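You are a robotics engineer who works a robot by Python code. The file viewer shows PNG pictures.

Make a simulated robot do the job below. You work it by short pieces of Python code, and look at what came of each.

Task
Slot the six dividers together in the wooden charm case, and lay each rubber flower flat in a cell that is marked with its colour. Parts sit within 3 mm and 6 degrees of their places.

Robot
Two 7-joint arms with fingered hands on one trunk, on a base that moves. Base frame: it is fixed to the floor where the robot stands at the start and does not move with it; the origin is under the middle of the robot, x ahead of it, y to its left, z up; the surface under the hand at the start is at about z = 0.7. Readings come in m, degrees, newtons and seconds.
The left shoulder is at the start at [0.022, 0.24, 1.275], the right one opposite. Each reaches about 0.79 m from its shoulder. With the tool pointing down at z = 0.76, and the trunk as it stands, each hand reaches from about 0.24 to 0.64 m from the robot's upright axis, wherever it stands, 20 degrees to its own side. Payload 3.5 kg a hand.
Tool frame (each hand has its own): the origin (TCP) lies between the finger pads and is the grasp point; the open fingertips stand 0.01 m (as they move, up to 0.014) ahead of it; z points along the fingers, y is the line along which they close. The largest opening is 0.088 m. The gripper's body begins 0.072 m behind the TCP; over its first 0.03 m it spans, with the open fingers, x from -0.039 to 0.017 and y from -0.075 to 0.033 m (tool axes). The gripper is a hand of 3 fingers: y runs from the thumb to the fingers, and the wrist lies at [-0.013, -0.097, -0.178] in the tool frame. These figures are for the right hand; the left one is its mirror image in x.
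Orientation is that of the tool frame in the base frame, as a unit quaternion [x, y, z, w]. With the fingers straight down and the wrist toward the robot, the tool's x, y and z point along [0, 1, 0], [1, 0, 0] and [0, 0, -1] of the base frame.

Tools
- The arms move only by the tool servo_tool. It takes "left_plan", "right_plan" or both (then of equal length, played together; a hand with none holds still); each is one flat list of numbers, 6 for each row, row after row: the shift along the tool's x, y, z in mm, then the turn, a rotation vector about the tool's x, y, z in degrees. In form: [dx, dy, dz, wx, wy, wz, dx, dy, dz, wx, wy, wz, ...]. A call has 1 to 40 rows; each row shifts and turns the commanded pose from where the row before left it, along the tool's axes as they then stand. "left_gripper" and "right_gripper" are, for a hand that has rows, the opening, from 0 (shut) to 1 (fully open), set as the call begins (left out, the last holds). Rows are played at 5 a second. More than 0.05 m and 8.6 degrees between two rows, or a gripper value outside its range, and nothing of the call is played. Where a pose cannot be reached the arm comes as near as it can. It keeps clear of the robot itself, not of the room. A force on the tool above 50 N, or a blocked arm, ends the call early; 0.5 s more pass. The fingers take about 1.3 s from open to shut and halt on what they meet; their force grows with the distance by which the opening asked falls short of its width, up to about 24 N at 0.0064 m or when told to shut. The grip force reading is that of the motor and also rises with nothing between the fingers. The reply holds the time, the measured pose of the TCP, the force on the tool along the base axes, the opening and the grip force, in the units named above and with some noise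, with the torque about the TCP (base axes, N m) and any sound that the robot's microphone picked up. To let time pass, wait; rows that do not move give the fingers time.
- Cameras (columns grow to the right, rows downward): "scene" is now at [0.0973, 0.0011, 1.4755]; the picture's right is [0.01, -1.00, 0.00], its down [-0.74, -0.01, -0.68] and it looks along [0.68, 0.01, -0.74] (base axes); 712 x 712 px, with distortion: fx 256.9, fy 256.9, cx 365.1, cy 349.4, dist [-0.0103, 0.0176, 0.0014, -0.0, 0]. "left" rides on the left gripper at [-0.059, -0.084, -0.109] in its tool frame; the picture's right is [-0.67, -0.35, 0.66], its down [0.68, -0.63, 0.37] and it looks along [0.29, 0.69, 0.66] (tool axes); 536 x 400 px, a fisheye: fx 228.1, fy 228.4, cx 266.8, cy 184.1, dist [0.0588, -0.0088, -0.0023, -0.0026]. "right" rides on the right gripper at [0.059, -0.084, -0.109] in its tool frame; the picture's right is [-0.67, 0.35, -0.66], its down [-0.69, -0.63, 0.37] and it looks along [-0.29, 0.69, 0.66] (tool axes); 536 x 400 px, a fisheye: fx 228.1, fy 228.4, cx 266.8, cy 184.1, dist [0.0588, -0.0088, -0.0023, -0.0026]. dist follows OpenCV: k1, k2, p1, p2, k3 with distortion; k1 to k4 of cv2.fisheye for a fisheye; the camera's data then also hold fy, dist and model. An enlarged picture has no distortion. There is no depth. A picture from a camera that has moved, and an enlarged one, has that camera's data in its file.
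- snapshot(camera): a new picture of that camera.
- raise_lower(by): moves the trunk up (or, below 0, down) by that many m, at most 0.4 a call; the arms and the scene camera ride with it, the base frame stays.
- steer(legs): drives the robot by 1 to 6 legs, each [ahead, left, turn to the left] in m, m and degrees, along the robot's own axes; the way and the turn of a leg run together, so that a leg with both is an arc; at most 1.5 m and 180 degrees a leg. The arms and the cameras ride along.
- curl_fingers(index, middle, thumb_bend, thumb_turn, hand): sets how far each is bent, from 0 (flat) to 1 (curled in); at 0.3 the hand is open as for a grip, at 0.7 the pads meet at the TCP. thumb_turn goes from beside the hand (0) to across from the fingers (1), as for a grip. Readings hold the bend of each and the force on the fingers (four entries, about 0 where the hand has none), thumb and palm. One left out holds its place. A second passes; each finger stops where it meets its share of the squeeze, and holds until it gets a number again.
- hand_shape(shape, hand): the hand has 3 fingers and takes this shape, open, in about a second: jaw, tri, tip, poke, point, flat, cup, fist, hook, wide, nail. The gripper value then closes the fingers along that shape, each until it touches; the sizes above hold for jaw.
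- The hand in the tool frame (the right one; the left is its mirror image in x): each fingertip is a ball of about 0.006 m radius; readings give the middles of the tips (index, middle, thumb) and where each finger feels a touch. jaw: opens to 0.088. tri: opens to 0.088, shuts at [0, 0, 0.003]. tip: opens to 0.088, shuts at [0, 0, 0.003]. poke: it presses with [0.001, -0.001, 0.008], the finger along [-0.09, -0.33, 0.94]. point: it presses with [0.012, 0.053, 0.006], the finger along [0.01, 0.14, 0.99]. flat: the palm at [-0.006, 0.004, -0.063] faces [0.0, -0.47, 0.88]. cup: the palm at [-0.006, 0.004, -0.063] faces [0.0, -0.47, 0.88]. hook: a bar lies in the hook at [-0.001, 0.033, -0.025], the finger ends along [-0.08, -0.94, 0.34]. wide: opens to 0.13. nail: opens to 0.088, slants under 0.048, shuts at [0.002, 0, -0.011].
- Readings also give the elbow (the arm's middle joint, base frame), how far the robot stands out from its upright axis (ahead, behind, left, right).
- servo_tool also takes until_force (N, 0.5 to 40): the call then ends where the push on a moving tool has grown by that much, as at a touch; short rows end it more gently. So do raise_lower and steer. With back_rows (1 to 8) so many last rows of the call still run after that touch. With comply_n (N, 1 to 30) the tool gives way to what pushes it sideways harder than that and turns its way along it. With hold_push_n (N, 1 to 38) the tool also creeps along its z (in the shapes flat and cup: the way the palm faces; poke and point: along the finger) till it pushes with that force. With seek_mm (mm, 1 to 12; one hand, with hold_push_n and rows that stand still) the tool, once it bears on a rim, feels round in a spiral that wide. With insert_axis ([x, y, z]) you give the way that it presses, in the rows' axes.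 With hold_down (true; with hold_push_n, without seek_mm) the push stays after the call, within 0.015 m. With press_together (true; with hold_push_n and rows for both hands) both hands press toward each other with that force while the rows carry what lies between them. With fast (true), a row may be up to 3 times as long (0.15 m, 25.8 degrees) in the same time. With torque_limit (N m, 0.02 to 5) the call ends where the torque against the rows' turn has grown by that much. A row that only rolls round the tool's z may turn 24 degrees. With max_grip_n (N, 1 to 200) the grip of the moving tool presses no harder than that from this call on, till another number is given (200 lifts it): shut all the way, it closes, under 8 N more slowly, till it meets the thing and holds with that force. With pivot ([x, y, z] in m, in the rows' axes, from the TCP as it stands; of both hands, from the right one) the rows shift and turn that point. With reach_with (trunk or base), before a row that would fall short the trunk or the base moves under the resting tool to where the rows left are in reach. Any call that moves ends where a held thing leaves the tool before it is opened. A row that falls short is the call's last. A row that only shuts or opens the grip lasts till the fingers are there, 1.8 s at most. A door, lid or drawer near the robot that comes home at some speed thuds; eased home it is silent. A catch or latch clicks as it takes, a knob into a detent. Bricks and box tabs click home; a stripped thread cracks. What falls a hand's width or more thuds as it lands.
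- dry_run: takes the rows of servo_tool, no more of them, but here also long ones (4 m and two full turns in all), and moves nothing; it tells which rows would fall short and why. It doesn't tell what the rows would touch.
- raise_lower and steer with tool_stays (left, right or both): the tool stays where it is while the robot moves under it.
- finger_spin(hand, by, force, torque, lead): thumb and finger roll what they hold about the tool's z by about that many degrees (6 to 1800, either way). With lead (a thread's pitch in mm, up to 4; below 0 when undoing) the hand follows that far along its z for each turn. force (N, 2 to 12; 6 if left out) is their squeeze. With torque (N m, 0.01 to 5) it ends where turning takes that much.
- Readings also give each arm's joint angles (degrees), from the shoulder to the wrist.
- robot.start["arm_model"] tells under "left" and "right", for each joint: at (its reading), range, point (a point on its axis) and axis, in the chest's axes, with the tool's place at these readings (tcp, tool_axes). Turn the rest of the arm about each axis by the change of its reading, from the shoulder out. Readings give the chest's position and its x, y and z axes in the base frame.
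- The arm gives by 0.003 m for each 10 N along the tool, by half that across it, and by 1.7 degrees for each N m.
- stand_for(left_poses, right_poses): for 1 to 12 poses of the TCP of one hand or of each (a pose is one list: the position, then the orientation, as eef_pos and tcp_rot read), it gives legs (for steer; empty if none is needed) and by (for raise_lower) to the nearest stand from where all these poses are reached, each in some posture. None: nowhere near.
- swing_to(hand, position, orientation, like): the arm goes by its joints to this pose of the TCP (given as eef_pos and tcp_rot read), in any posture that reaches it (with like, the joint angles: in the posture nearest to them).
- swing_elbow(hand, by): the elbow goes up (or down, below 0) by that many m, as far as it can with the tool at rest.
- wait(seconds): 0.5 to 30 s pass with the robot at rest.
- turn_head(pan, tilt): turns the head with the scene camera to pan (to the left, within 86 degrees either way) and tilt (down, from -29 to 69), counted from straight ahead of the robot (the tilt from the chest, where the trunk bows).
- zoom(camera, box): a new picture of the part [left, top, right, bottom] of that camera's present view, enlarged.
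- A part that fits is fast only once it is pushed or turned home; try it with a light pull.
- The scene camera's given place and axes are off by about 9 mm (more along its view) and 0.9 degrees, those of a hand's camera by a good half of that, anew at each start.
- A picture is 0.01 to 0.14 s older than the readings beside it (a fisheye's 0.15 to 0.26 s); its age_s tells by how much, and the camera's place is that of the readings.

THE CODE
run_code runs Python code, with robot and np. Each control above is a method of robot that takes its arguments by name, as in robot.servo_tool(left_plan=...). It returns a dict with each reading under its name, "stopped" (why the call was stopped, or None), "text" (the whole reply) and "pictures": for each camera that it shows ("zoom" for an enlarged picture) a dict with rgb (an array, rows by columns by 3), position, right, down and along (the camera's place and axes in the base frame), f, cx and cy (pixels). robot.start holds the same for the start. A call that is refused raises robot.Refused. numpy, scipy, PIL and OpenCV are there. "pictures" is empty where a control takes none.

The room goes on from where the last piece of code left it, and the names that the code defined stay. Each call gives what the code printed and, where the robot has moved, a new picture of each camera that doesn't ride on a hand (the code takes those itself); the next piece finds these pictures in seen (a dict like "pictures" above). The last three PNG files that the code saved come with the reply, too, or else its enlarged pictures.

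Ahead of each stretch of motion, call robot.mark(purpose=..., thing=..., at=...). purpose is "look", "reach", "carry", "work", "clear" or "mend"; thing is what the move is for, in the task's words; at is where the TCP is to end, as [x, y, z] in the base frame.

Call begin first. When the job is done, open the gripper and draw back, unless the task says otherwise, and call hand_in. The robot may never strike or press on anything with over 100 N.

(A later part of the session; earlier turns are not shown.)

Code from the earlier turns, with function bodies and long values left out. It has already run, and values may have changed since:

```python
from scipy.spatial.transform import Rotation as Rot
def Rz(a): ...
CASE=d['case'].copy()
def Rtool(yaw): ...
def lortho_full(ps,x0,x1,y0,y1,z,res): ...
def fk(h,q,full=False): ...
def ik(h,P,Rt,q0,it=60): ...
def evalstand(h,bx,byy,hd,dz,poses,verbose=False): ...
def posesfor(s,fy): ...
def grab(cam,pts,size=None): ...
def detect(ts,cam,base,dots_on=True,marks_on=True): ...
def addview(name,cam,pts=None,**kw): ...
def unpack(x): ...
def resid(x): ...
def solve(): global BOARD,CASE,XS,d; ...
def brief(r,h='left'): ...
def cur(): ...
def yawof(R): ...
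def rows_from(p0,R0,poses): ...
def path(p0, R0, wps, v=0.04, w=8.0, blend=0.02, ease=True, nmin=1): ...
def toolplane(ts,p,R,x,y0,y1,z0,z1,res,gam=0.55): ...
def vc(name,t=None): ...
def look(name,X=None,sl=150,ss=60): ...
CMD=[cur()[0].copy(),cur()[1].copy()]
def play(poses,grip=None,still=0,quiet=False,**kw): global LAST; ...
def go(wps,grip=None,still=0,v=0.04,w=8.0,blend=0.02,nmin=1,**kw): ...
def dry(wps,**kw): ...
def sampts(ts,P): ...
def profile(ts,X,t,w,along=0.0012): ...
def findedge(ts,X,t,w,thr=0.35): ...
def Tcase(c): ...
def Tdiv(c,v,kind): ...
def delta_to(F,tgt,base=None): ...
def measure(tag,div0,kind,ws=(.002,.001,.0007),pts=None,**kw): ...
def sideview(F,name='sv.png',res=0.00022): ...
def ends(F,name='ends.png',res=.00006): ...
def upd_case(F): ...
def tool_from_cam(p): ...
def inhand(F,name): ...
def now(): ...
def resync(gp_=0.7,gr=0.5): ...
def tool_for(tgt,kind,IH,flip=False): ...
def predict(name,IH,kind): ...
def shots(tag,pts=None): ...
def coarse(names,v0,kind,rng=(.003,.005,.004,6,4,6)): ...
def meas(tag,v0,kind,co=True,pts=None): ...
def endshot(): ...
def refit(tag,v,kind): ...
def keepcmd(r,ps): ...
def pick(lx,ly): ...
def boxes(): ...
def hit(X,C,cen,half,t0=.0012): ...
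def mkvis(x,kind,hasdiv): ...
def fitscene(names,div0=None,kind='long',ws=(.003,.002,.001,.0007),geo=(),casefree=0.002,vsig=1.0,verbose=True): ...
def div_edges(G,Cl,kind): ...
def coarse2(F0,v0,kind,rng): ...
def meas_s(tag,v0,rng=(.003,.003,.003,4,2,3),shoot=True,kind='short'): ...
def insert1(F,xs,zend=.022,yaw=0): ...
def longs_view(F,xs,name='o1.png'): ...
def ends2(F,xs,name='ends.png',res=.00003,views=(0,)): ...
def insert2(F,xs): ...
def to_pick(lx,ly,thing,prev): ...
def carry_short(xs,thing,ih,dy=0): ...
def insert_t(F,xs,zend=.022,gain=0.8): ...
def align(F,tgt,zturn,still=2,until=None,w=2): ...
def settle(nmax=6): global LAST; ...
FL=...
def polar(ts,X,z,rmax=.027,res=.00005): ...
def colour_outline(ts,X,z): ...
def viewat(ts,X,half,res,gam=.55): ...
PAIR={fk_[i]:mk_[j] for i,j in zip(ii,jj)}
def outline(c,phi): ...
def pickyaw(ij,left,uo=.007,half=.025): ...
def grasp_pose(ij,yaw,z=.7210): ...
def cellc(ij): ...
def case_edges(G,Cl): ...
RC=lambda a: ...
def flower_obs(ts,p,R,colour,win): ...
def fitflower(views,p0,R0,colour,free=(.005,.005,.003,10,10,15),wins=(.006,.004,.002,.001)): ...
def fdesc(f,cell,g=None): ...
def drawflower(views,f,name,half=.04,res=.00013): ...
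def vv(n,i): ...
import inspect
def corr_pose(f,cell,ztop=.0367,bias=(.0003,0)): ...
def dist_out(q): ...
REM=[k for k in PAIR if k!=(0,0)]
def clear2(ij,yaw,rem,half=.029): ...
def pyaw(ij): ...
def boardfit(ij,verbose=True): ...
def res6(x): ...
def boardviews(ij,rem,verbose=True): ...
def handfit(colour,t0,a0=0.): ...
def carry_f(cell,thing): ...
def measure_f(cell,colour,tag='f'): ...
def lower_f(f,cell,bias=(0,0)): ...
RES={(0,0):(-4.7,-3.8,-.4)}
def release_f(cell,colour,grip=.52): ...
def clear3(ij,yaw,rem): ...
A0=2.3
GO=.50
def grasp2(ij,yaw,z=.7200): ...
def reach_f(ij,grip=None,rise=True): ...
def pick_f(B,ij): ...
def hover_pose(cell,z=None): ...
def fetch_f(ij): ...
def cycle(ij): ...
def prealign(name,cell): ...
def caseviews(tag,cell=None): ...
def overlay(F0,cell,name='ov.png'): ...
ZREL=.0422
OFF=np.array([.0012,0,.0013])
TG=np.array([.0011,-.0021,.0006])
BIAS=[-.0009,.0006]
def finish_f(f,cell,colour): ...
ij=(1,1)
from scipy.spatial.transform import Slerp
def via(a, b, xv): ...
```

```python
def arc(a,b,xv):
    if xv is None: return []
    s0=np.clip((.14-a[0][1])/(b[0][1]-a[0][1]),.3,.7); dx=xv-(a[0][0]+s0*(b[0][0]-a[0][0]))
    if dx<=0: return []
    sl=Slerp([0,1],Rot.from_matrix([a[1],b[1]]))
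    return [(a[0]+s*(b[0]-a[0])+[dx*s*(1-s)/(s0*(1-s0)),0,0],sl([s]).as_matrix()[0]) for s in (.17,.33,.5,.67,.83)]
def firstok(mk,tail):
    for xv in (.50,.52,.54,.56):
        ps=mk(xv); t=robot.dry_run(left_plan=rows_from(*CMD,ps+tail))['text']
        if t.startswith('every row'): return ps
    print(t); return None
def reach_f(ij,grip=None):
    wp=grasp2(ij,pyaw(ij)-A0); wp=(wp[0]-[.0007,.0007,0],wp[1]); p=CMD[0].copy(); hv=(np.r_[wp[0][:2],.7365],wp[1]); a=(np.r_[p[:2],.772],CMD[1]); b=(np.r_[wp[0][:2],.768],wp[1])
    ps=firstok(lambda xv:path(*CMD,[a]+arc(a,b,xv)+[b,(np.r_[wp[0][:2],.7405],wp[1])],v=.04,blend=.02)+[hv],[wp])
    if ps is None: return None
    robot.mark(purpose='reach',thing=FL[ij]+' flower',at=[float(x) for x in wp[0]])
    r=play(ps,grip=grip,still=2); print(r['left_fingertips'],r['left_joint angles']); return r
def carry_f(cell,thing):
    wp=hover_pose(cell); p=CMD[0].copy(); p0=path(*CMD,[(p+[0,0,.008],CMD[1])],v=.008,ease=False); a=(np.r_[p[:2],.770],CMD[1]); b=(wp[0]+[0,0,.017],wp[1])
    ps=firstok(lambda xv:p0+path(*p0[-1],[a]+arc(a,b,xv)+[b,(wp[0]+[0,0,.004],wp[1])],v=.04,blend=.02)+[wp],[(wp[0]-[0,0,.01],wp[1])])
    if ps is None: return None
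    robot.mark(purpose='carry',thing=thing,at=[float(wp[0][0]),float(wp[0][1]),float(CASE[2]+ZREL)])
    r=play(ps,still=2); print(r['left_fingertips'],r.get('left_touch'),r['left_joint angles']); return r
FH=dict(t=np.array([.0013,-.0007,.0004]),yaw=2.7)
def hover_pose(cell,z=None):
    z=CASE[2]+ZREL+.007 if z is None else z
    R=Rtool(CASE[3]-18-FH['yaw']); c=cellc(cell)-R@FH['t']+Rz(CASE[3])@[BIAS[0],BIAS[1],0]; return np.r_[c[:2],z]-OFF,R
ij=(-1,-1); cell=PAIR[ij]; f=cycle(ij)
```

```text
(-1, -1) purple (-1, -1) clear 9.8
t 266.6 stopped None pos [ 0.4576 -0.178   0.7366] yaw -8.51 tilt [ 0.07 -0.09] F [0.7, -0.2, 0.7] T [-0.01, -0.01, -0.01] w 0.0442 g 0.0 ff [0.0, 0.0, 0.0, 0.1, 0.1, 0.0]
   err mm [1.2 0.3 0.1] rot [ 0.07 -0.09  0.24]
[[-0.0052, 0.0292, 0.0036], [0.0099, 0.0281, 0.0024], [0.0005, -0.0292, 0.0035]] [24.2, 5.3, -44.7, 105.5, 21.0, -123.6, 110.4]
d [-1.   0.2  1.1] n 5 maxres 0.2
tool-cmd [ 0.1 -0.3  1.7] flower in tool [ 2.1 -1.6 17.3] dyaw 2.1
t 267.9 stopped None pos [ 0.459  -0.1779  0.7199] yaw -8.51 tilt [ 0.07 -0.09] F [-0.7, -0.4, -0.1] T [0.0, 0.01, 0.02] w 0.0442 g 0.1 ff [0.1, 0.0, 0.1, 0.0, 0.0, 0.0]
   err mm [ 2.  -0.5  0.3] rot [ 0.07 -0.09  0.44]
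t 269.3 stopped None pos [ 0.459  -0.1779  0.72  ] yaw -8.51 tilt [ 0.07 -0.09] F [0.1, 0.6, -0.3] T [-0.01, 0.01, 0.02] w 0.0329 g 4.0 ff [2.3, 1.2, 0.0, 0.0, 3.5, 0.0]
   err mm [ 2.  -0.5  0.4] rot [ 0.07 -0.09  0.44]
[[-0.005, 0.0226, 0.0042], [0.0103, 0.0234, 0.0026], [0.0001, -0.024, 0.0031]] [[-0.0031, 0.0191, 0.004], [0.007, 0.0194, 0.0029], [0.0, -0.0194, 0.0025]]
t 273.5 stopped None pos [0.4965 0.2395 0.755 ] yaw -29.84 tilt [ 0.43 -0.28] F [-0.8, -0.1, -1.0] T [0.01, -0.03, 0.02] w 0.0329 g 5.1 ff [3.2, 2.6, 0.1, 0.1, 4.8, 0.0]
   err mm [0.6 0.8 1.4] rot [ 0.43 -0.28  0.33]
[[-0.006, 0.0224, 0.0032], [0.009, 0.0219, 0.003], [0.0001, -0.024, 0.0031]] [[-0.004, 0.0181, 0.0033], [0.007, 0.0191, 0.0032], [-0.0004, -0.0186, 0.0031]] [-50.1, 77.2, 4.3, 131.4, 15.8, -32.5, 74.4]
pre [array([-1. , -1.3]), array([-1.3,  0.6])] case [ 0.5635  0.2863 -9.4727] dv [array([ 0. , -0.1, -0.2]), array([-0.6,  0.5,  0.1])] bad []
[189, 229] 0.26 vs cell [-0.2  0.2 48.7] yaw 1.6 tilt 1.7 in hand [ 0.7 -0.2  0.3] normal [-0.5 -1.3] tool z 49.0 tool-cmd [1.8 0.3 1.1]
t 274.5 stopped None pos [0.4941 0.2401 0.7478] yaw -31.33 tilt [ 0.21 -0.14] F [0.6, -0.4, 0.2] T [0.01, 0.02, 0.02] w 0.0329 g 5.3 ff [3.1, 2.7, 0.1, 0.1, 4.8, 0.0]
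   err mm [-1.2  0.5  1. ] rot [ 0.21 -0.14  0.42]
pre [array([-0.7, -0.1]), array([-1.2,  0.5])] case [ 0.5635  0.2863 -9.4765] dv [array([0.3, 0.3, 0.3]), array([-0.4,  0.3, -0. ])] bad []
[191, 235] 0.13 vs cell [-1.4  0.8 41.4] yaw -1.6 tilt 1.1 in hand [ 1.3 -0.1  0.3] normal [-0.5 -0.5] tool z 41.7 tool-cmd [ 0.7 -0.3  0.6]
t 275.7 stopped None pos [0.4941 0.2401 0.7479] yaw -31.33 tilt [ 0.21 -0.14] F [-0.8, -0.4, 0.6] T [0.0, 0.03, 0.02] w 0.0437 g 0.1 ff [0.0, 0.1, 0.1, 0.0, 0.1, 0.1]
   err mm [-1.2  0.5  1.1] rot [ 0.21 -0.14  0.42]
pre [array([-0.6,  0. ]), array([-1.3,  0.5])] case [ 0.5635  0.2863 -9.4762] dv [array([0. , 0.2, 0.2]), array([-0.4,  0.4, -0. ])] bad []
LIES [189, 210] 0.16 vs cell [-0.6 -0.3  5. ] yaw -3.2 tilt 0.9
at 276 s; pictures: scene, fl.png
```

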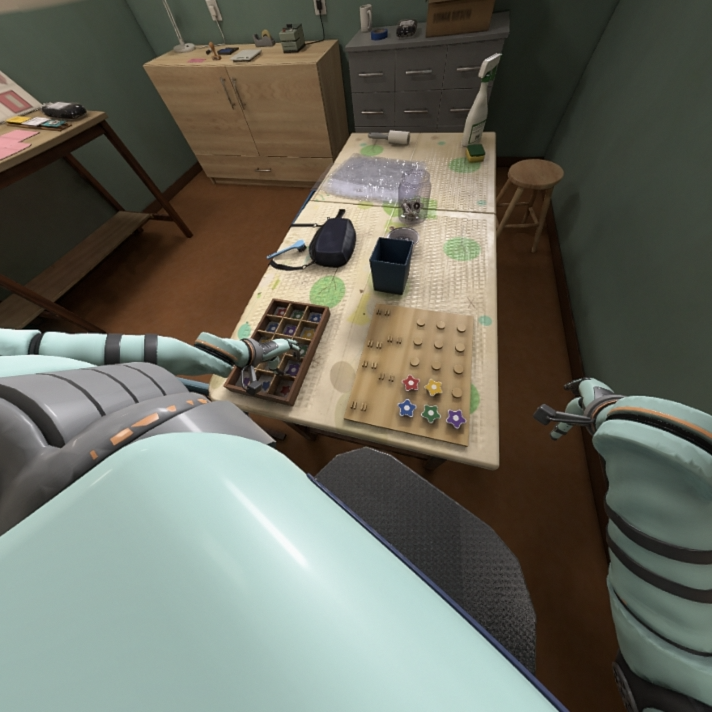

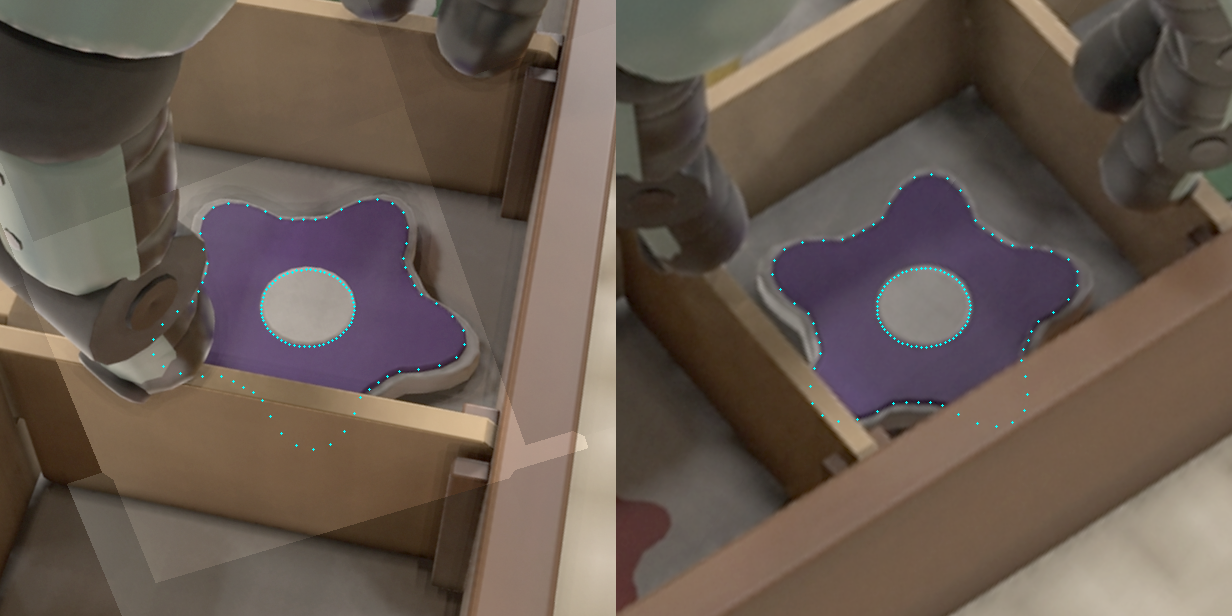

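```python
def nextf():
    c={k:clear3(k,pyaw(k)-A0,REM) for k in REM}; print({k:round(float(v)*1000,1) for k,v in c.items()}); return max(c,key=c.get)
ij=nextf(); cell=PAIR[ij]; f=cycle(ij)
```

```text
{(-1, 1): 3.0, (-1, 0): 11.6, (-2, 1): 5.4, (-2, 0): 7.6, (-2, -1): 21.2}
(-2, -1) purple (-2, 1) clear 21.2
t 279.8 stopped None pos [ 0.3935 -0.1684  0.7375] yaw -34.05 tilt [ 0.26 -0.25] F [0.8, -0.5, -0.8] T [0.01, 0.03, -0.03] w 0.0449 g 0.1 ff [0.0, 0.0, 0.1, 0.1, 0.0, 0.0]
   err mm [1.1 1.2 1. ] rot [ 0.26 -0.25  0.48]
[[-0.0048, 0.0285, 0.0044], [0.0089, 0.0282, 0.0027], [0.0003, -0.0284, 0.0028]] [22.0, 14.5, -55.0, 117.3, 23.5, -113.1, 94.1]
d [-1.4 -0.6  0.9] n 4 maxres 0.2
tool-cmd [ 0.8 -1.2  2.6] flower in tool [ 2.5 -3.3 18.2] dyaw 1.7
t 281.1 stopped None pos [ 0.3927 -0.1673  0.7191] yaw -34.72 tilt [ 0.36 -0.2 ] F [-0.9, 0.5, 0.5] T [-0.03, -0.02, -0.03] w 0.0449 g 0.1 ff [0.0, 0.0, 0.0, 0.0, 0.0, 0.0]
   err mm [0.5 0.5 0.4] rot [ 0.36 -0.2   0.43]
t 282.4 stopped None pos [ 0.3931 -0.1668  0.7188] yaw -34.72 tilt [ 0.36 -0.2 ] F [-0.2, 0.2, 0.5] T [-0.03, 0.02, 0.0] w 0.0337 g 3.6 ff [2.9, 0.9, 0.0, 0.1, 3.8, 0.0]
   err mm [0.9 1.  0.1] rot [ 0.36 -0.2   0.43]
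[[-0.0041, 0.0216, 0.0033], [0.0088, 0.0219, 0.0039], [-0.0004, -0.0251, 0.002]] [[-0.0035, 0.019, 0.0027], [0.0057, 0.0178, 0.0029], [0.0, -0.0193, 0.0016]]
t 287.7 stopped None pos [0.4584 0.3609 0.7546] yaw -29.90 tilt [ 0.27 -0.24] F [-0.5, 0.1, -0.5] T [0.02, 0.01, 0.03] w 0.0337 g 5.3 ff [3.3, 2.1, 0.1, 0.0, 4.5, 0.1]
   err mm [-0.   0.4  1. ] rot [ 0.27 -0.24  0.28]
[[-0.0048, 0.0212, 0.0027], [0.0104, 0.0212, 0.0032], [0.0001, -0.024, 0.0018]] [[-0.0029, 0.0177, 0.0023], [0.0071, 0.0182, 0.003], [0.0001, -0.0191, 0.002]] [-61.8, 47.6, 26.2, 119.7, 86.4, -29.0, -18.8]
pre [array([-1.6,  0.6]), array([-1. ,  0.3])] case [ 0.5635  0.2863 -9.4808] dv [array([-0.7,  0.1, -1.5]), array([-0.4,  0.4, -0.1])] bad [('lf', 7, 26, -0.43)]
[197, 236] 0.12 vs cell [-0.9 -0.2 49. ] yaw 1.3 tilt 1.9 in hand [ 1.  -0.7 -0.3] normal [-1.6 -0.1] tool z 48.6 tool-cmd [ 1.2 -0.5  0.7]
t 288.8 stopped None pos [0.4582 0.3626 0.7488] yaw -31.28 tilt [ 0.21 -0.14] F [-0.2, -0.5, 0.0] T [-0.02, 0.0, 0.05] w 0.0337 g 4.6 ff [3.3, 2.0, 0.0, 0.0, 4.6, 0.0]
   err mm [-0.4  0.9  0.7] rot [ 0.21 -0.14  0.17]
pre [array([-2.4,  0.3]), array([-1.3,  0.6])] case [ 0.5635  0.2863 -9.4781] dv [array([-0.3, -0.1, -1. ]), array([-0.5,  0.3,  0.1])] bad []
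[196, 232] 0.11 vs cell [-1.3 -0.2 44.2] yaw -0.0 tilt 1.7 in hand [ 0.8 -1.  -0.8] normal [-1.6 -0. ] tool z 43.4 tool-cmd [ 1.  -1.6  1.1]
t 290.1 stopped None pos [0.4583 0.3626 0.7488] yaw -31.28 tilt [ 0.21 -0.14] F [-0.8, -0.3, -0.2] T [0.02, 0.02, 0.01] w 0.0439 g 0.1 ff [0.0, 0.0, 0.0, 0.1, 0.0, 0.0]
   err mm [-0.3  0.9  0.7] rot [ 0.21 -0.14  0.17]
pre [array([-1.5,  0. ]), array([-1. ,  0.5])] case [ 0.5635  0.2863 -9.4789] dv [array([-0.5, -0.3, -1. ]), array([-0.5,  0.3, -0.1])] bad []
LIES [199, 182] 0.16 vs cell [-0.3 -0.   5.3] yaw -1.5 tilt 0.9
at 290 s; pictures: scene, fl.png
```

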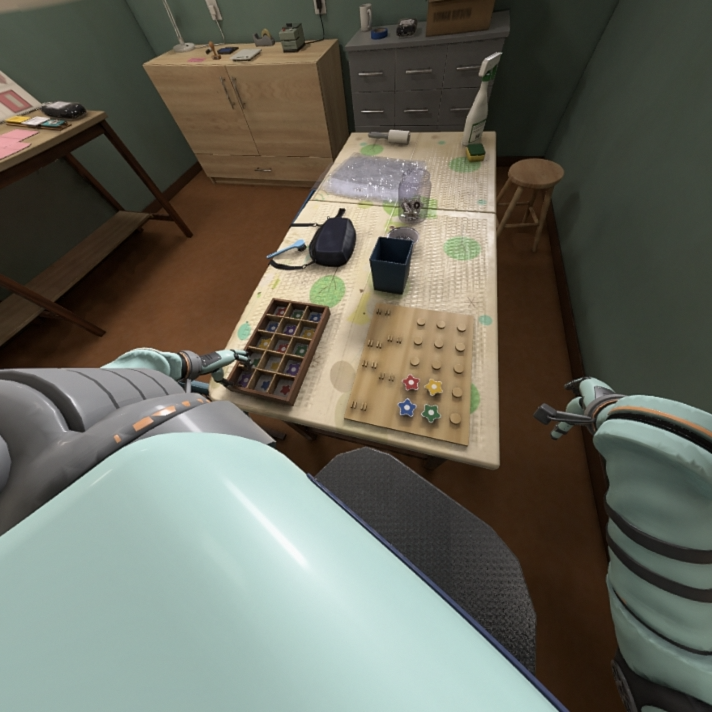

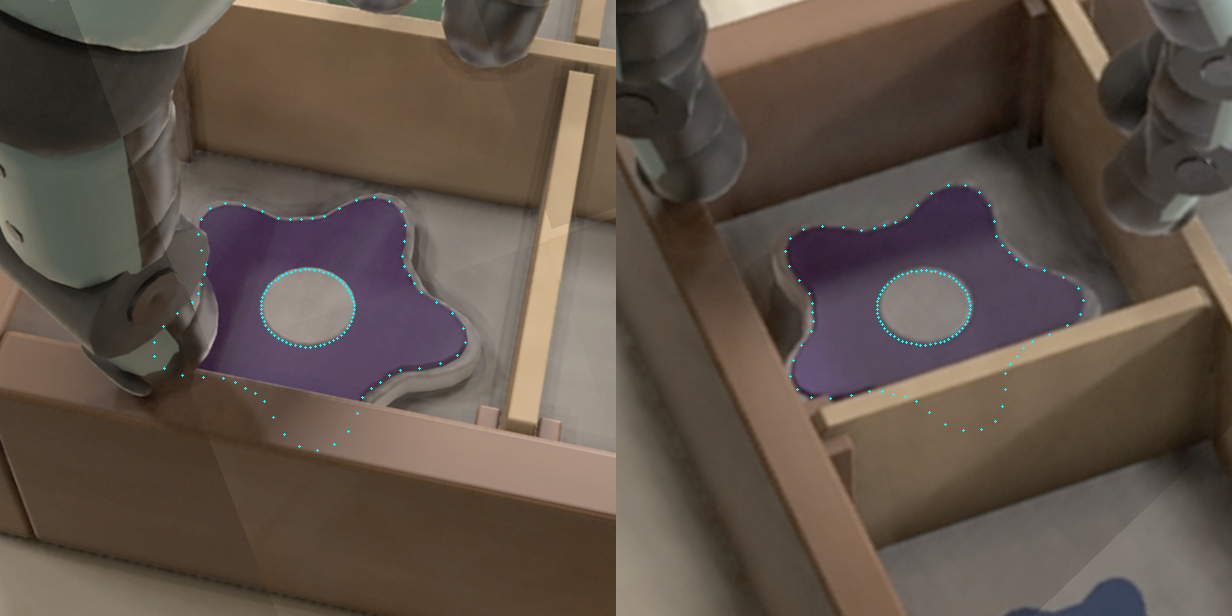

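```python
ij=nextf(); cell=PAIR[ij]; f=cycle(ij)
```

```text
{(-1, 1): 3.0, (-1, 0): 11.6, (-2, 1): 5.4, (-2, 0): 7.6}
(-1, 0) yellow (-1, 0) clear 11.6
t 294.4 stopped None pos [ 0.4647 -0.1242  0.7378] yaw -54.62 tilt [0. 0.] F [0.3, -0.5, -0.2] T [0.0, -0.03, -0.01] w 0.0442 g 0.0 ff [0.0, 0.1, 0.1, 0.0, 0.0, 0.0]
   err mm [1.8 0.8 1.3] rot [0.  0.  0.2]
[[-0.0057, 0.0284, 0.0026], [0.009, 0.0286, 0.0032], [0.0006, -0.0283, 0.0033]] [11.1, 17.3, -30.3, 120.4, 33.4, -90.8, 42.5]
d [-1.6 -2.3  0.5] n 4 maxres 0.3
tool-cmd [ 1.2 -1.   2.3] flower in tool [ 1.9 -3.6 17.9] dyaw 2.3
t 295.7 stopped None pos [ 0.4643 -0.1225  0.7189] yaw -54.72 tilt [ 0.03 -0.11] F [-0.5, 0.3, -0.2] T [0.0, 0.01, 0.02] w 0.0442 g 0.0 ff [0.0, 0.0, 0.0, 0.0, 0.1, 0.0]
   err mm [ 1.6  0.8 -0.1] rot [ 0.03 -0.11  0.05]
t 296.8 stopped None pos [ 0.4644 -0.1225  0.719 ] yaw -54.62 tilt [-0.07 -0.14] F [0.1, -0.3, 0.0] T [-0.02, 0.01, -0.01] w 0.0347 g 3.5 ff [2.5, 0.8, 0.0, 0.0, 3.4, 0.0]
   err mm [1.7 0.8 0. ] rot [-0.07 -0.14  0.16]
[[-0.0054, 0.0224, 0.0022], [0.0087, 0.0224, 0.0031], [-0.0003, -0.024, 0.0015]] [[-0.0033, 0.0194, 0.0025], [0.006, 0.0194, 0.0027], [0.0004, -0.0186, 0.0025]]
t 301.1 stopped None pos [0.5055 0.2952 0.7539] yaw -29.84 tilt [-0.1  -0.06] F [0.3, 0.6, -1.0] T [0.04, 0.02, -0.01] w 0.0344 g 5.1 ff [3.0, 1.8, 0.0, 0.1, 4.1, 0.0]
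   err mm [0.2 0.3 0.3] rot [-0.1  -0.06  0.34]
[[-0.0049, 0.0223, 0.003], [0.0087, 0.0224, 0.0031], [-0.0003, -0.024, 0.0015]] [[-0.003, 0.0188, 0.0025], [0.007, 0.0196, 0.003], [0.001, -0.0183, 0.0022]] [-46.0, 43.7, 24.4, 124.2, 69.7, -46.8, 5.8]
pre [array([-1.2,  0.2]), array([-1.2,  0.2])] case [ 0.5635  0.2863 -9.4728] dv [array([-0.2,  0. ,  0.2]), array([-0.5,  0.5, -0.1])] bad []
[198, 238] 0.13 vs cell [-0.1  0.4 49.4] yaw 0.9 tilt 2.1 in hand [ 0.7 -0.4 -0.6] normal [-1.9 -1. ] tool z 48.8 tool-cmd [1.9 0.3 0.9]
t 302.1 stopped None pos [0.5045 0.2966 0.7476] yaw -30.82 tilt [-0.11  0.2 ] F [-0.1, 0.4, -0.9] T [0.01, -0.01, -0.02] w 0.0344 g 5.2 ff [3.1, 1.8, 0.0, 0.0, 4.1, 0.0]
   err mm [-0.1  0.9  0.7] rot [-0.11  0.2   0.22]
pre [array([-1. , -0.4]), array([-1.3,  0.3])] case [ 0.5635  0.2863 -9.4798] dv [array([ 0.2, -0.5,  0.3]), array([-0.5,  0.5, -0.2])] bad []
[197, 236] 0.15 vs cell [-1.5  0.2 43.2] yaw -0.2 tilt 1.7 in hand [ 0.8 -0.3 -0.6] normal [-1.6 -1.1] tool z 42.6 tool-cmd [ 1.2 -0.4  1.3]
t 303.3 stopped None pos [0.5044 0.2964 0.7477] yaw -30.82 tilt [-0.11  0.2 ] F [-0.1, 0.0, -0.2] T [0.0, 0.0, -0.04] w 0.0437 g 0.1 ff [0.0, 0.1, 0.0, 0.1, 0.0, 0.0]
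   err mm [-0.2  0.7  0.8] rot [-0.11  0.2   0.22]
pre [array([-1.5, -0.1]), array([-1.5,  0.3])] case [ 0.5635  0.2863 -9.4788] dv [array([ 0.3, -0.2, -0.1]), array([-0.5,  0.6, -0.3])] bad []
LIES [198, 214] 0.13 vs cell [-0.8 -0.5  5.5] yaw -0.2 tilt 1.2
at 303 s; pictures: scene, fl.png
```

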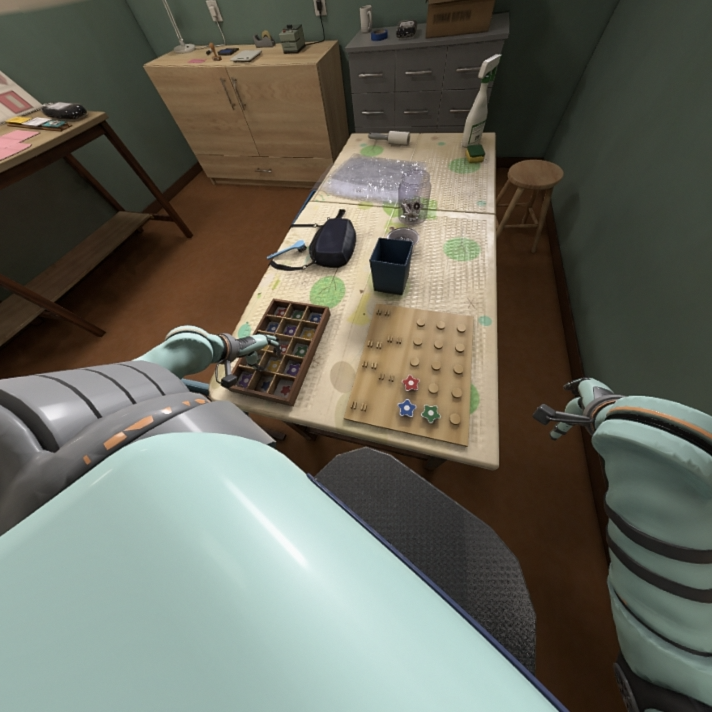

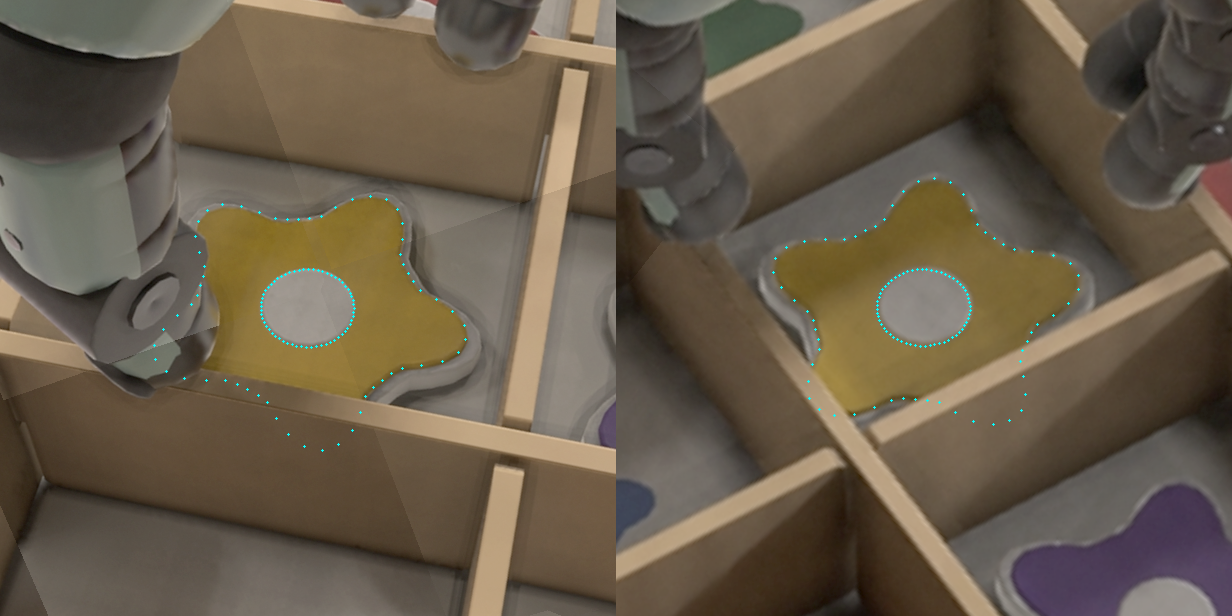

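```python
TG[2]=.0007
ij=nextf(); cell=PAIR[ij]; f=cycle(ij)
```

```text
{(-1, 1): 24.9, (-2, 1): 5.4, (-2, 0): 19.1}
(-1, 1) red (-2, -1) clear 24.9
t 307.1 stopped None pos [ 0.4712 -0.07    0.7369] yaw -66.57 tilt [ 0.07 -0.34] F [0.0, 0.9, -0.8] T [-0.03, -0.02, 0.0] w 0.0438 g 0.0 ff [0.0, 0.0, 0.0, 0.0, 0.0, 0.1]
   err mm [0.7 0.7 0.4] rot [ 0.07 -0.34  0.21]
[[-0.0047, 0.028, 0.003], [0.0099, 0.0281, 0.0026], [0.001, -0.0294, 0.0029]] [7.7, 30.6, -26.5, 125.1, 47.4, -82.7, 28.9]
d [-0.9 -1.3  1.4] n 3 maxres 0.2
tool-cmd [ 1.2 -0.3  2.6] flower in tool [ 1.1 -3.2 18.2] dyaw 1.9
t 308.3 stopped None pos [ 0.4696 -0.0677  0.7203] yaw -66.93 tilt [ 0.02 -0.11] F [-0.3, 0.0, 0.1] T [0.01, -0.03, -0.01] w 0.0438 g 0.0 ff [0.0, 0.0, 0.0, 0.0, 0.0, 0.0]
   err mm [-0.5  2.   1.3] rot [ 0.02 -0.11  0.2 ]
t 309.6 stopped None pos [ 0.4697 -0.0676  0.7204] yaw -66.93 tilt [ 0.02 -0.11] F [0.4, 0.1, 0.3] T [0.0, -0.01, -0.01] w 0.0339 g 3.9 ff [2.1, 1.7, 0.1, 0.0, 3.2, 0.1]
   err mm [-0.4  2.1  1.4] rot [ 0.02 -0.11  0.2 ]
[[-0.0046, 0.0222, 0.0032], [0.0095, 0.0227, 0.0033], [-0.0001, -0.0239, 0.0042]] [[-0.0026, 0.019, 0.003], [0.006, 0.0205, 0.003], [-0.0003, -0.0189, 0.002]]
t 312.9 stopped None pos [0.4381 0.2476 0.7555] yaw -30.00 tilt [-0.1  -0.06] F [-0.6, -0.6, -0.2] T [0.01, 0.01, 0.01] w 0.0331 g 4.6 ff [2.7, 2.3, 0.0, 0.0, 4.4, 0.1]
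   err mm [-1.6 -0.5  1.9] rot [-0.1  -0.06  0.18]
[[-0.0046, 0.0222, 0.0032], [0.0095, 0.0225, 0.003], [-0.0001, -0.0239, 0.0042]] [[-0.0028, 0.0188, 0.0033], [0.0064, 0.0194, 0.0027], [0.0005, -0.0195, 0.0031]] [-52.1, 35.5, 17.8, 137.2, 53.4, -47.5, 14.4]
pre [array([-1.2, -0.6]), array([-1. ,  0.6])] case [ 0.5635  0.2863 -9.4779] dv [array([ 0.3,  0.2, -0. ]), array([-0.6,  0.1,  0.2])] bad []
[194, 238] 0.17 vs cell [-0.3 -0.5 48.8] yaw 0.8 tilt 0.8 in hand [ 0.9 -0.4 -0.1] normal [-0.4 -0.6] tool z 48.7 tool-cmd [ 1.6 -0.7  0.8]
t 313.9 stopped None pos [0.4399 0.2508 0.7488] yaw -30.51 tilt [-0.06  0.1 ] F [-0.2, -0.1, -0.3] T [0.01, -0.01, 0.05] w 0.0331 g 5.1 ff [2.7, 2.3, 0.0, 0.0, 4.3, 0.0]
   err mm [0.6 1.1 0.8] rot [-0.06  0.1   0.42]
pre [array([-1.2,  0.3]), array([-1.2,  0.6])] case [ 0.5635  0.2863 -9.4743] dv [array([0.3, 0.1, 0.3]), array([-0.5,  0.3,  0.1])] bad []
[199, 239] 0.14 vs cell [-1.1  1.1 43.8] yaw 0.1 tilt 1.9 in hand [ 1.  -0.4 -0.2] normal [-1.6 -1.1] tool z 43.6 tool-cmd [ 1.3 -0.7  1.3]
t 315.1 stopped None pos [0.4399 0.2509 0.7489] yaw -30.51 tilt [-0.06  0.1 ] F [-0.6, 0.3, -0.7] T [0.01, 0.01, 0.0] w 0.0439 g 0.1 ff [0.0, 0.0, 0.0, 0.0, 0.0, 0.0]
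   err mm [0.6 1.2 0.9] rot [-0.06  0.1   0.42]
pre [array([-0.6,  0. ]), array([-0.7,  0.6])] case [ 0.5635  0.2863 -9.4779] dv [array([-0. , -0.3,  0.6]), array([-0.4,  0.1,  0.2])] bad []
LIES [189, 223] 0.18 vs cell [-0.6  0.5  5.3] yaw 0.1 tilt 0.9
at 315 s; pictures: scene, fl.png
```

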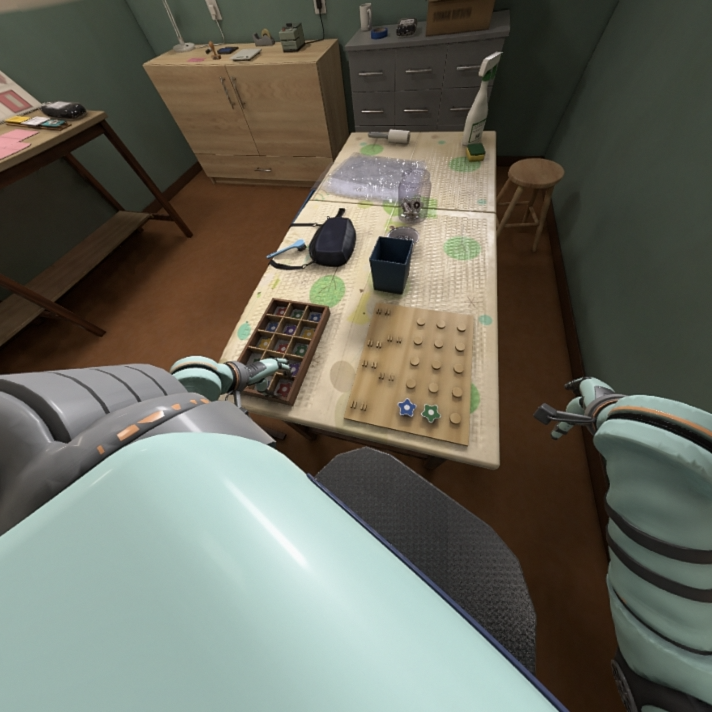

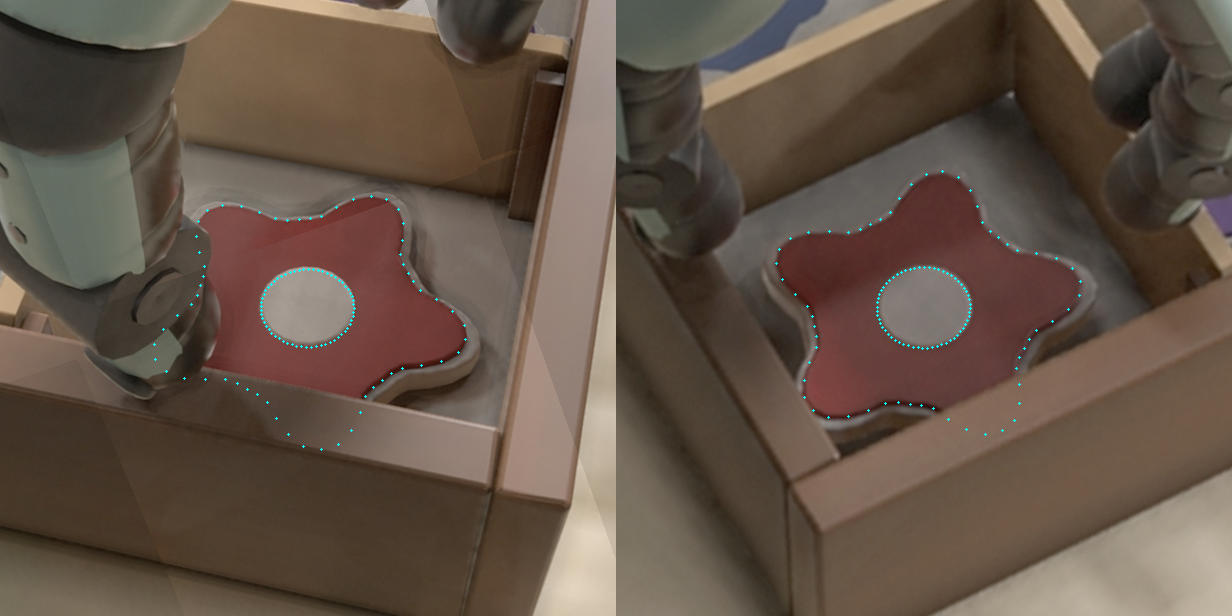

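```python
nextf(); ij=(-2,1); cell=PAIR[ij]
if clear3(ij,pyaw(ij)-A0,REM)>.006: f=cycle(ij)
```

```text
{(-2, 1): 28.5, (-2, 0): 19.1}
(-2, 1) blue (-2, 0) clear 28.5
t 318.3 stopped None pos [ 0.4088 -0.0605  0.7377] yaw -5.51 tilt [ 0.07 -0.25] F [-0.9, -0.2, -0.2] T [0.04, 0.02, -0.02] w 0.0445 g 0.0 ff [0.0, 0.0, 0.0, 0.1, 0.0, 0.0]
   err mm [-0.6 -0.3  1.2] rot [ 0.07 -0.25  0.29]
[[-0.0061, 0.0283, 0.0038], [0.0101, 0.0294, 0.0031], [-0.0004, -0.0294, 0.0023]] [-4.1, 6.6, -40.7, 128.0, 1.7, -115.1, 93.1]
d [-2.4 -0.6  1.1] n 2 maxres 0.1
tool-cmd [-1.1 -0.1  3.3] flower in tool [ 2.1 -0.5 18.9] dyaw 2.0
t 319.6 stopped None pos [ 0.4119 -0.0588  0.7195] yaw -5.92 tilt [ 0.24 -0.09] F [0.2, 0.3, 0.0] T [0.06, -0.03, -0.03] w 0.0445 g 0.1 ff [0.1, 0.0, 0.0, 0.0, 0.1, 0.0]
   err mm [0.8 0.6 1.2] rot [ 0.24 -0.09  0.14]
t 320.9 stopped None pos [ 0.4119 -0.0588  0.7196] yaw -5.92 tilt [ 0.24 -0.09] F [-0.7, 0.1, -0.4] T [0.03, -0.06, -0.02] w 0.034 g 3.9 ff [2.3, 1.8, 0.0, 0.0, 3.6, 0.0]
   err mm [0.8 0.6 1.3] rot [ 0.24 -0.09  0.14]
[[-0.0042, 0.0228, 0.0029], [0.0088, 0.0226, 0.0029], [-0.0005, -0.0246, 0.0027]] [[-0.0038, 0.019, 0.0031], [0.0063, 0.0197, 0.0024], [0.0001, -0.0194, 0.0024]]
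t 325.2 stopped None pos [0.4488 0.3042 0.7542] yaw -29.74 tilt [ 0.21 -0.14] F [0.5, -0.5, -0.2] T [0.0, -0.03, 0.02] w 0.0331 g 4.8 ff [2.5, 2.0, 0.0, 0.1, 4.0, 0.0]
   err mm [-0.2 -0.1  0.6] rot [ 0.21 -0.14  0.44]
[[-0.006, 0.0218, 0.0023], [0.009, 0.0219, 0.004], [-0.0014, -0.0227, 0.0023]] [[-0.0029, 0.0189, 0.0037], [0.0064, 0.0191, 0.0028], [-0.0006, -0.0195, 0.0026]] [-64.0, 56.7, 17.6, 129.2, 43.5, -22.0, 25.4]
pre [array([-2.5,  0.6]), array([-1.2,  0.6])] case [ 0.5635  0.2863 -9.4723] dv [array([-0.5,  0.2, -0.5]), array([-0.4,  0.4, -0. ])] bad []
[198, 235] 0.24 vs cell [-0.6 -0.9 49.4] yaw 1.5 tilt 3.7 in hand [ 0.3 -0.4 -0.1] normal [-3.2  0.7] tool z 49.3 tool-cmd [ 1.5 -0.5  1.4]
t 326.1 stopped None pos [0.4489 0.3059 0.7503] yaw -31.43 tilt [ 0.27 -0.24] F [0.2, -0.1, 0.0] T [-0.04, 0.02, 0.04] w 0.033 g 5.2 ff [3.4, 2.6, 0.0, 0.0, 4.8, 0.0]
   err mm [-0.1 -0.3  2.9] rot [ 0.27 -0.24  0.24]
pre [array([-0.6,  1.1]), array([-0.9,  0.6])] case [ 0.5635  0.2863 -9.4796] dv [array([-0.1, -0.4, -0.2]), array([-0.4,  0.2,  0.1])] bad []
[198, 234] 0.14 vs cell [-0.9  0.2 44.3] yaw -1.4 tilt 2.0 in hand [ 0.8 -0.5 -0.3] normal [-1.6  0.7] tool z 44.0 tool-cmd [ 1.1 -1.7  2.3]
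t 327.4 stopped None pos [0.449  0.3059 0.7503] yaw -31.43 tilt [ 0.27 -0.24] F [0.8, 0.1, 0.5] T [-0.01, -0.03, -0.01] w 0.0436 g 0.1 ff [0.0, 0.1, 0.0, 0.0, 0.0, 0.0]
   err mm [-0.  -0.3  2.9] rot [ 0.27 -0.24  0.24]
pre [array([-0.4,  1.2]), array([-1. ,  0.6])] case [ 0.5635  0.2863 -9.4792] dv [array([-0.1, -0.5, -0.3]), array([-0.4,  0.3,  0. ])] bad []
LIES [197, 215] 0.13 vs cell [0.  0.1 5.4] yaw -1.1 tilt 0.7
at 327 s; pictures: scene, fl.png
```

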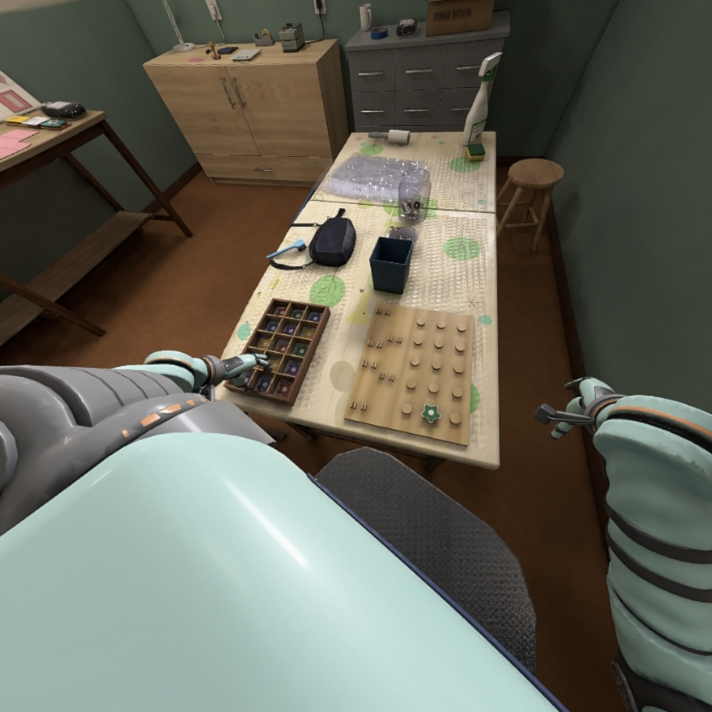

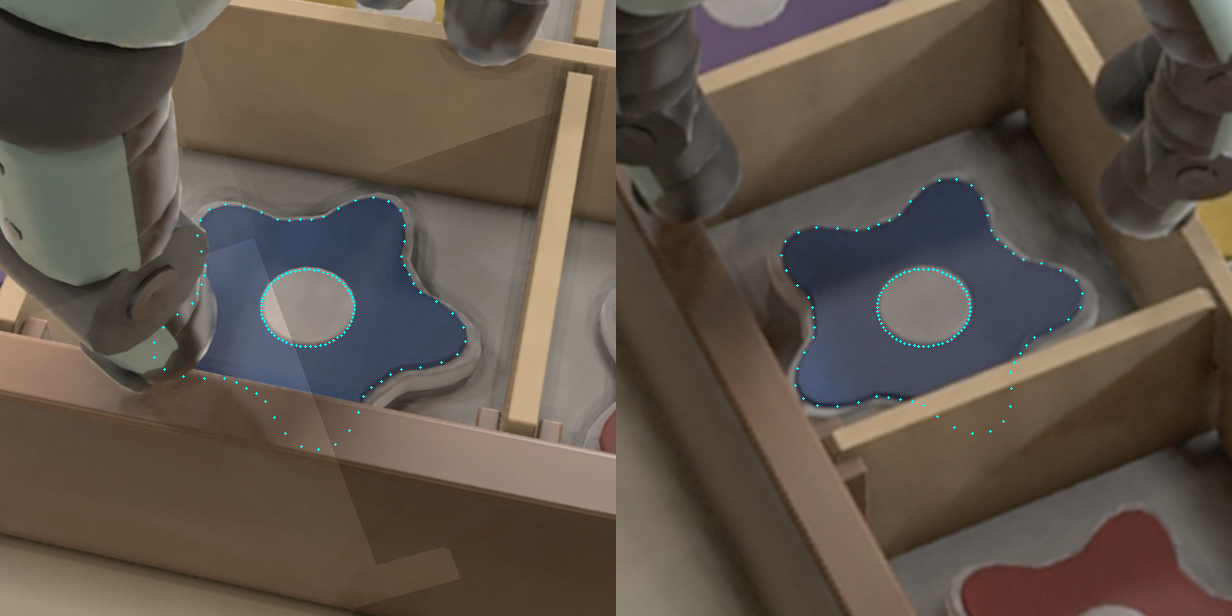

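```python
exec(inspect.getsource(boardviews).replace('(d-[0,0,.0015])','(d-[-.0014,-.0003,.0011])'))
ij=(-2,0); cell=PAIR[ij]; f=cycle(ij); print(RES)
```

```text
(-2, 0) green (-1, 1) clear 1000
t 331.5 stopped None pos [ 0.4016 -0.1165  0.7388] yaw -40.10 tilt [ 0.1  -0.21] F [0.7, 0.6, 0.1] T [0.02, -0.02, -0.01] w 0.0442 g 0.0 ff [0.1, 0.0, 0.0, 0.1, 0.1, 0.1]
   err mm [ 1.4 -1.1  2.3] rot [ 0.1  -0.21  0.41]
[[-0.0055, 0.0273, 0.0023], [0.0089, 0.0279, 0.0031], [-0.001, -0.0289, 0.0029]] [6.1, 15.2, -43.6, 126.7, 17.2, -101.6, 68.3]
d [-0.5  0.1  1.3] n 1 maxres 0.1
tool-cmd [ 1.3 -1.7  1.9] flower in tool [ 2.4 -4.2 17.5] dyaw 1.6
t 332.7 stopped None pos [ 0.4003 -0.1126  0.7193] yaw -40.97 tilt [ 0.25 -0.27] F [-0.2, -0.5, 0.1] T [0.0, -0.04, 0.01] w 0.0442 g 0.0 ff [0.1, 0.0, 0.1, 0.0, 0.1, 0.0]
   err mm [ 0.8  0.5 -0.4] rot [ 0.25 -0.27  0.27]
t 334.2 stopped None pos [ 0.4002 -0.1127  0.7195] yaw -40.97 tilt [ 0.25 -0.27] F [-0.1, -0.3, -1.2] T [0.02, 0.01, 0.01] w 0.0323 g 3.6 ff [2.5, 1.2, 0.1, 0.0, 3.6, 0.1]
   err mm [ 0.7  0.4 -0.2] rot [ 0.25 -0.27  0.27]
[[-0.0052, 0.0226, 0.004], [0.0085, 0.0229, 0.0041], [0.0, -0.0251, 0.0018]] [[-0.0034, 0.0179, 0.0043], [0.0069, 0.0187, 0.0027], [-0.0003, -0.0204, 0.0043]]
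t 339.2 stopped None pos [0.5136 0.3517 0.7554] yaw -29.90 tilt [ 0.16 -0.04] F [0.2, -0.2, -0.1] T [0.01, 0.02, -0.01] w 0.0333 g 5.7 ff [3.1, 2.5, 0.0, 0.1, 4.8, 0.0]
   err mm [-1.   0.5  1.8] rot [ 0.16 -0.04  0.28]
[[-0.005, 0.0212, 0.0032], [0.0094, 0.0225, 0.0033], [0.002, -0.0238, 0.0026]] [[-0.0027, 0.0187, 0.0027], [0.007, 0.0183, 0.003], [0.0018, -0.0211, 0.0019]] [-62.5, 71.2, 18.8, 114.6, 71.8, -11.1, 3.8]
pre [array([0. , 1.1]), array([-1. ,  0.5])] case [ 0.5635  0.2863 -9.4757] dv [array([ 0. , -0.2,  0.4]), array([-0.6,  0.4,  0. ])] bad []
[200, 231] 0.13 vs cell [-1.7 -0.2 48.3] yaw -0.7 tilt 0.7 in hand [ 1.7 -1.   1.4] normal [-0.4  0.5] tool z 49.6 tool-cmd [ 0.4 -1.2  1.7]
t 340.1 stopped None pos [0.515  0.3523 0.7484] yaw -29.33 tilt [0.2  0.12] F [-0.4, -0.1, 0.3] T [-0.01, 0.02, 0.02] w 0.0333 g 4.9 ff [3.3, 2.5, 0.1, 0.0, 4.7, 0.1]
   err mm [-0.6  0.1  2.2] rot [0.2  0.12 0.18]
pre [array([-0.3,  0.6]), array([-1.2,  0.5])] case [ 0.5635  0.2863 -9.4767] dv [array([-0.2, -0.3, -0.2]), array([-0.7,  0.5, -0.1])] bad []
[198, 230] 0.18 vs cell [-0.7  0.8 41.6] yaw 0.1 tilt 0.8 in hand [ 1.6 -1.   1.3] normal [-0.6  0.5] tool z 42.9 tool-cmd [ 0.6 -1.4  2.4]
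t 341.5 stopped None pos [0.5153 0.3527 0.7492] yaw -29.33 tilt [0.26 0.02] F [0.1, 0.3, -0.3] T [-0.01, -0.03, 0.04] w 0.0436 g 0.0 ff [0.1, 0.0, 0.0, 0.0, 0.0, 0.1]
   err mm [-0.3  0.5  3. ] rot [0.26 0.02 0.18]
pre [array([-1.5,  1.2]), array([-1.2,  0.5])] case [ 0.5635  0.2863 -9.4734] dv [array([ 0.1, -0.2,  0. ]), array([-0.7,  0.6, -0.1])] bad []
LIES [203, 166] 0.2 vs cell [0.5 0.2 6. ] yaw 0.1 tilt 3.1
{(0, 0): (-4.7, -3.8, -0.4), (1, 1): (np.float64(-0.8), np.float64(-0.2), np.float64(2.5)), (0, 1): (np.float64(0.6), np.float64(-1.9), np.float64(2.1)), (1, -1): (np.float64(-0.1), np.float64(-0.3), np.float64(0.9)), (1, 0): (np.float64(0.7), np.float64(0.1), np.float64(-1.1)), (2, -1): (np.float64(0.2), np.float64(0.9), np.float64(-1.1)), (2, 1): (np.float64(2.1), np.float64(-2.5), np.float64(0.9)), (0, -1): (np.float64(0.5), np.float64(-0.9), np.float64(0.2)), (2, 0): (np.float64(-0.2), np.float64(0.3), np.float64(0.6)), (-1, -1): (np.float64(-0.6), np.float64(-0.3), np.float64(-3.2)), (-2, 1): (np.float64(-0.3), np.float64(-0.0), np.float64(-1.5)), (-1, 0): (np.float64(-0.8), np.float64(-0.5), np.float64(-0.2)), (-2, -1): (np.float64(-0.6), np.float64(0.5), np.float64(0.1)), (-2, 0): (np.float64(0.0), np.float64(0.1), np.float64(-1.1)), (-1, 1): (np.float64(0.5), np.float64(0.2), np.float64(0.1))}
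at 342 s; pictures: scene, fl.png
```

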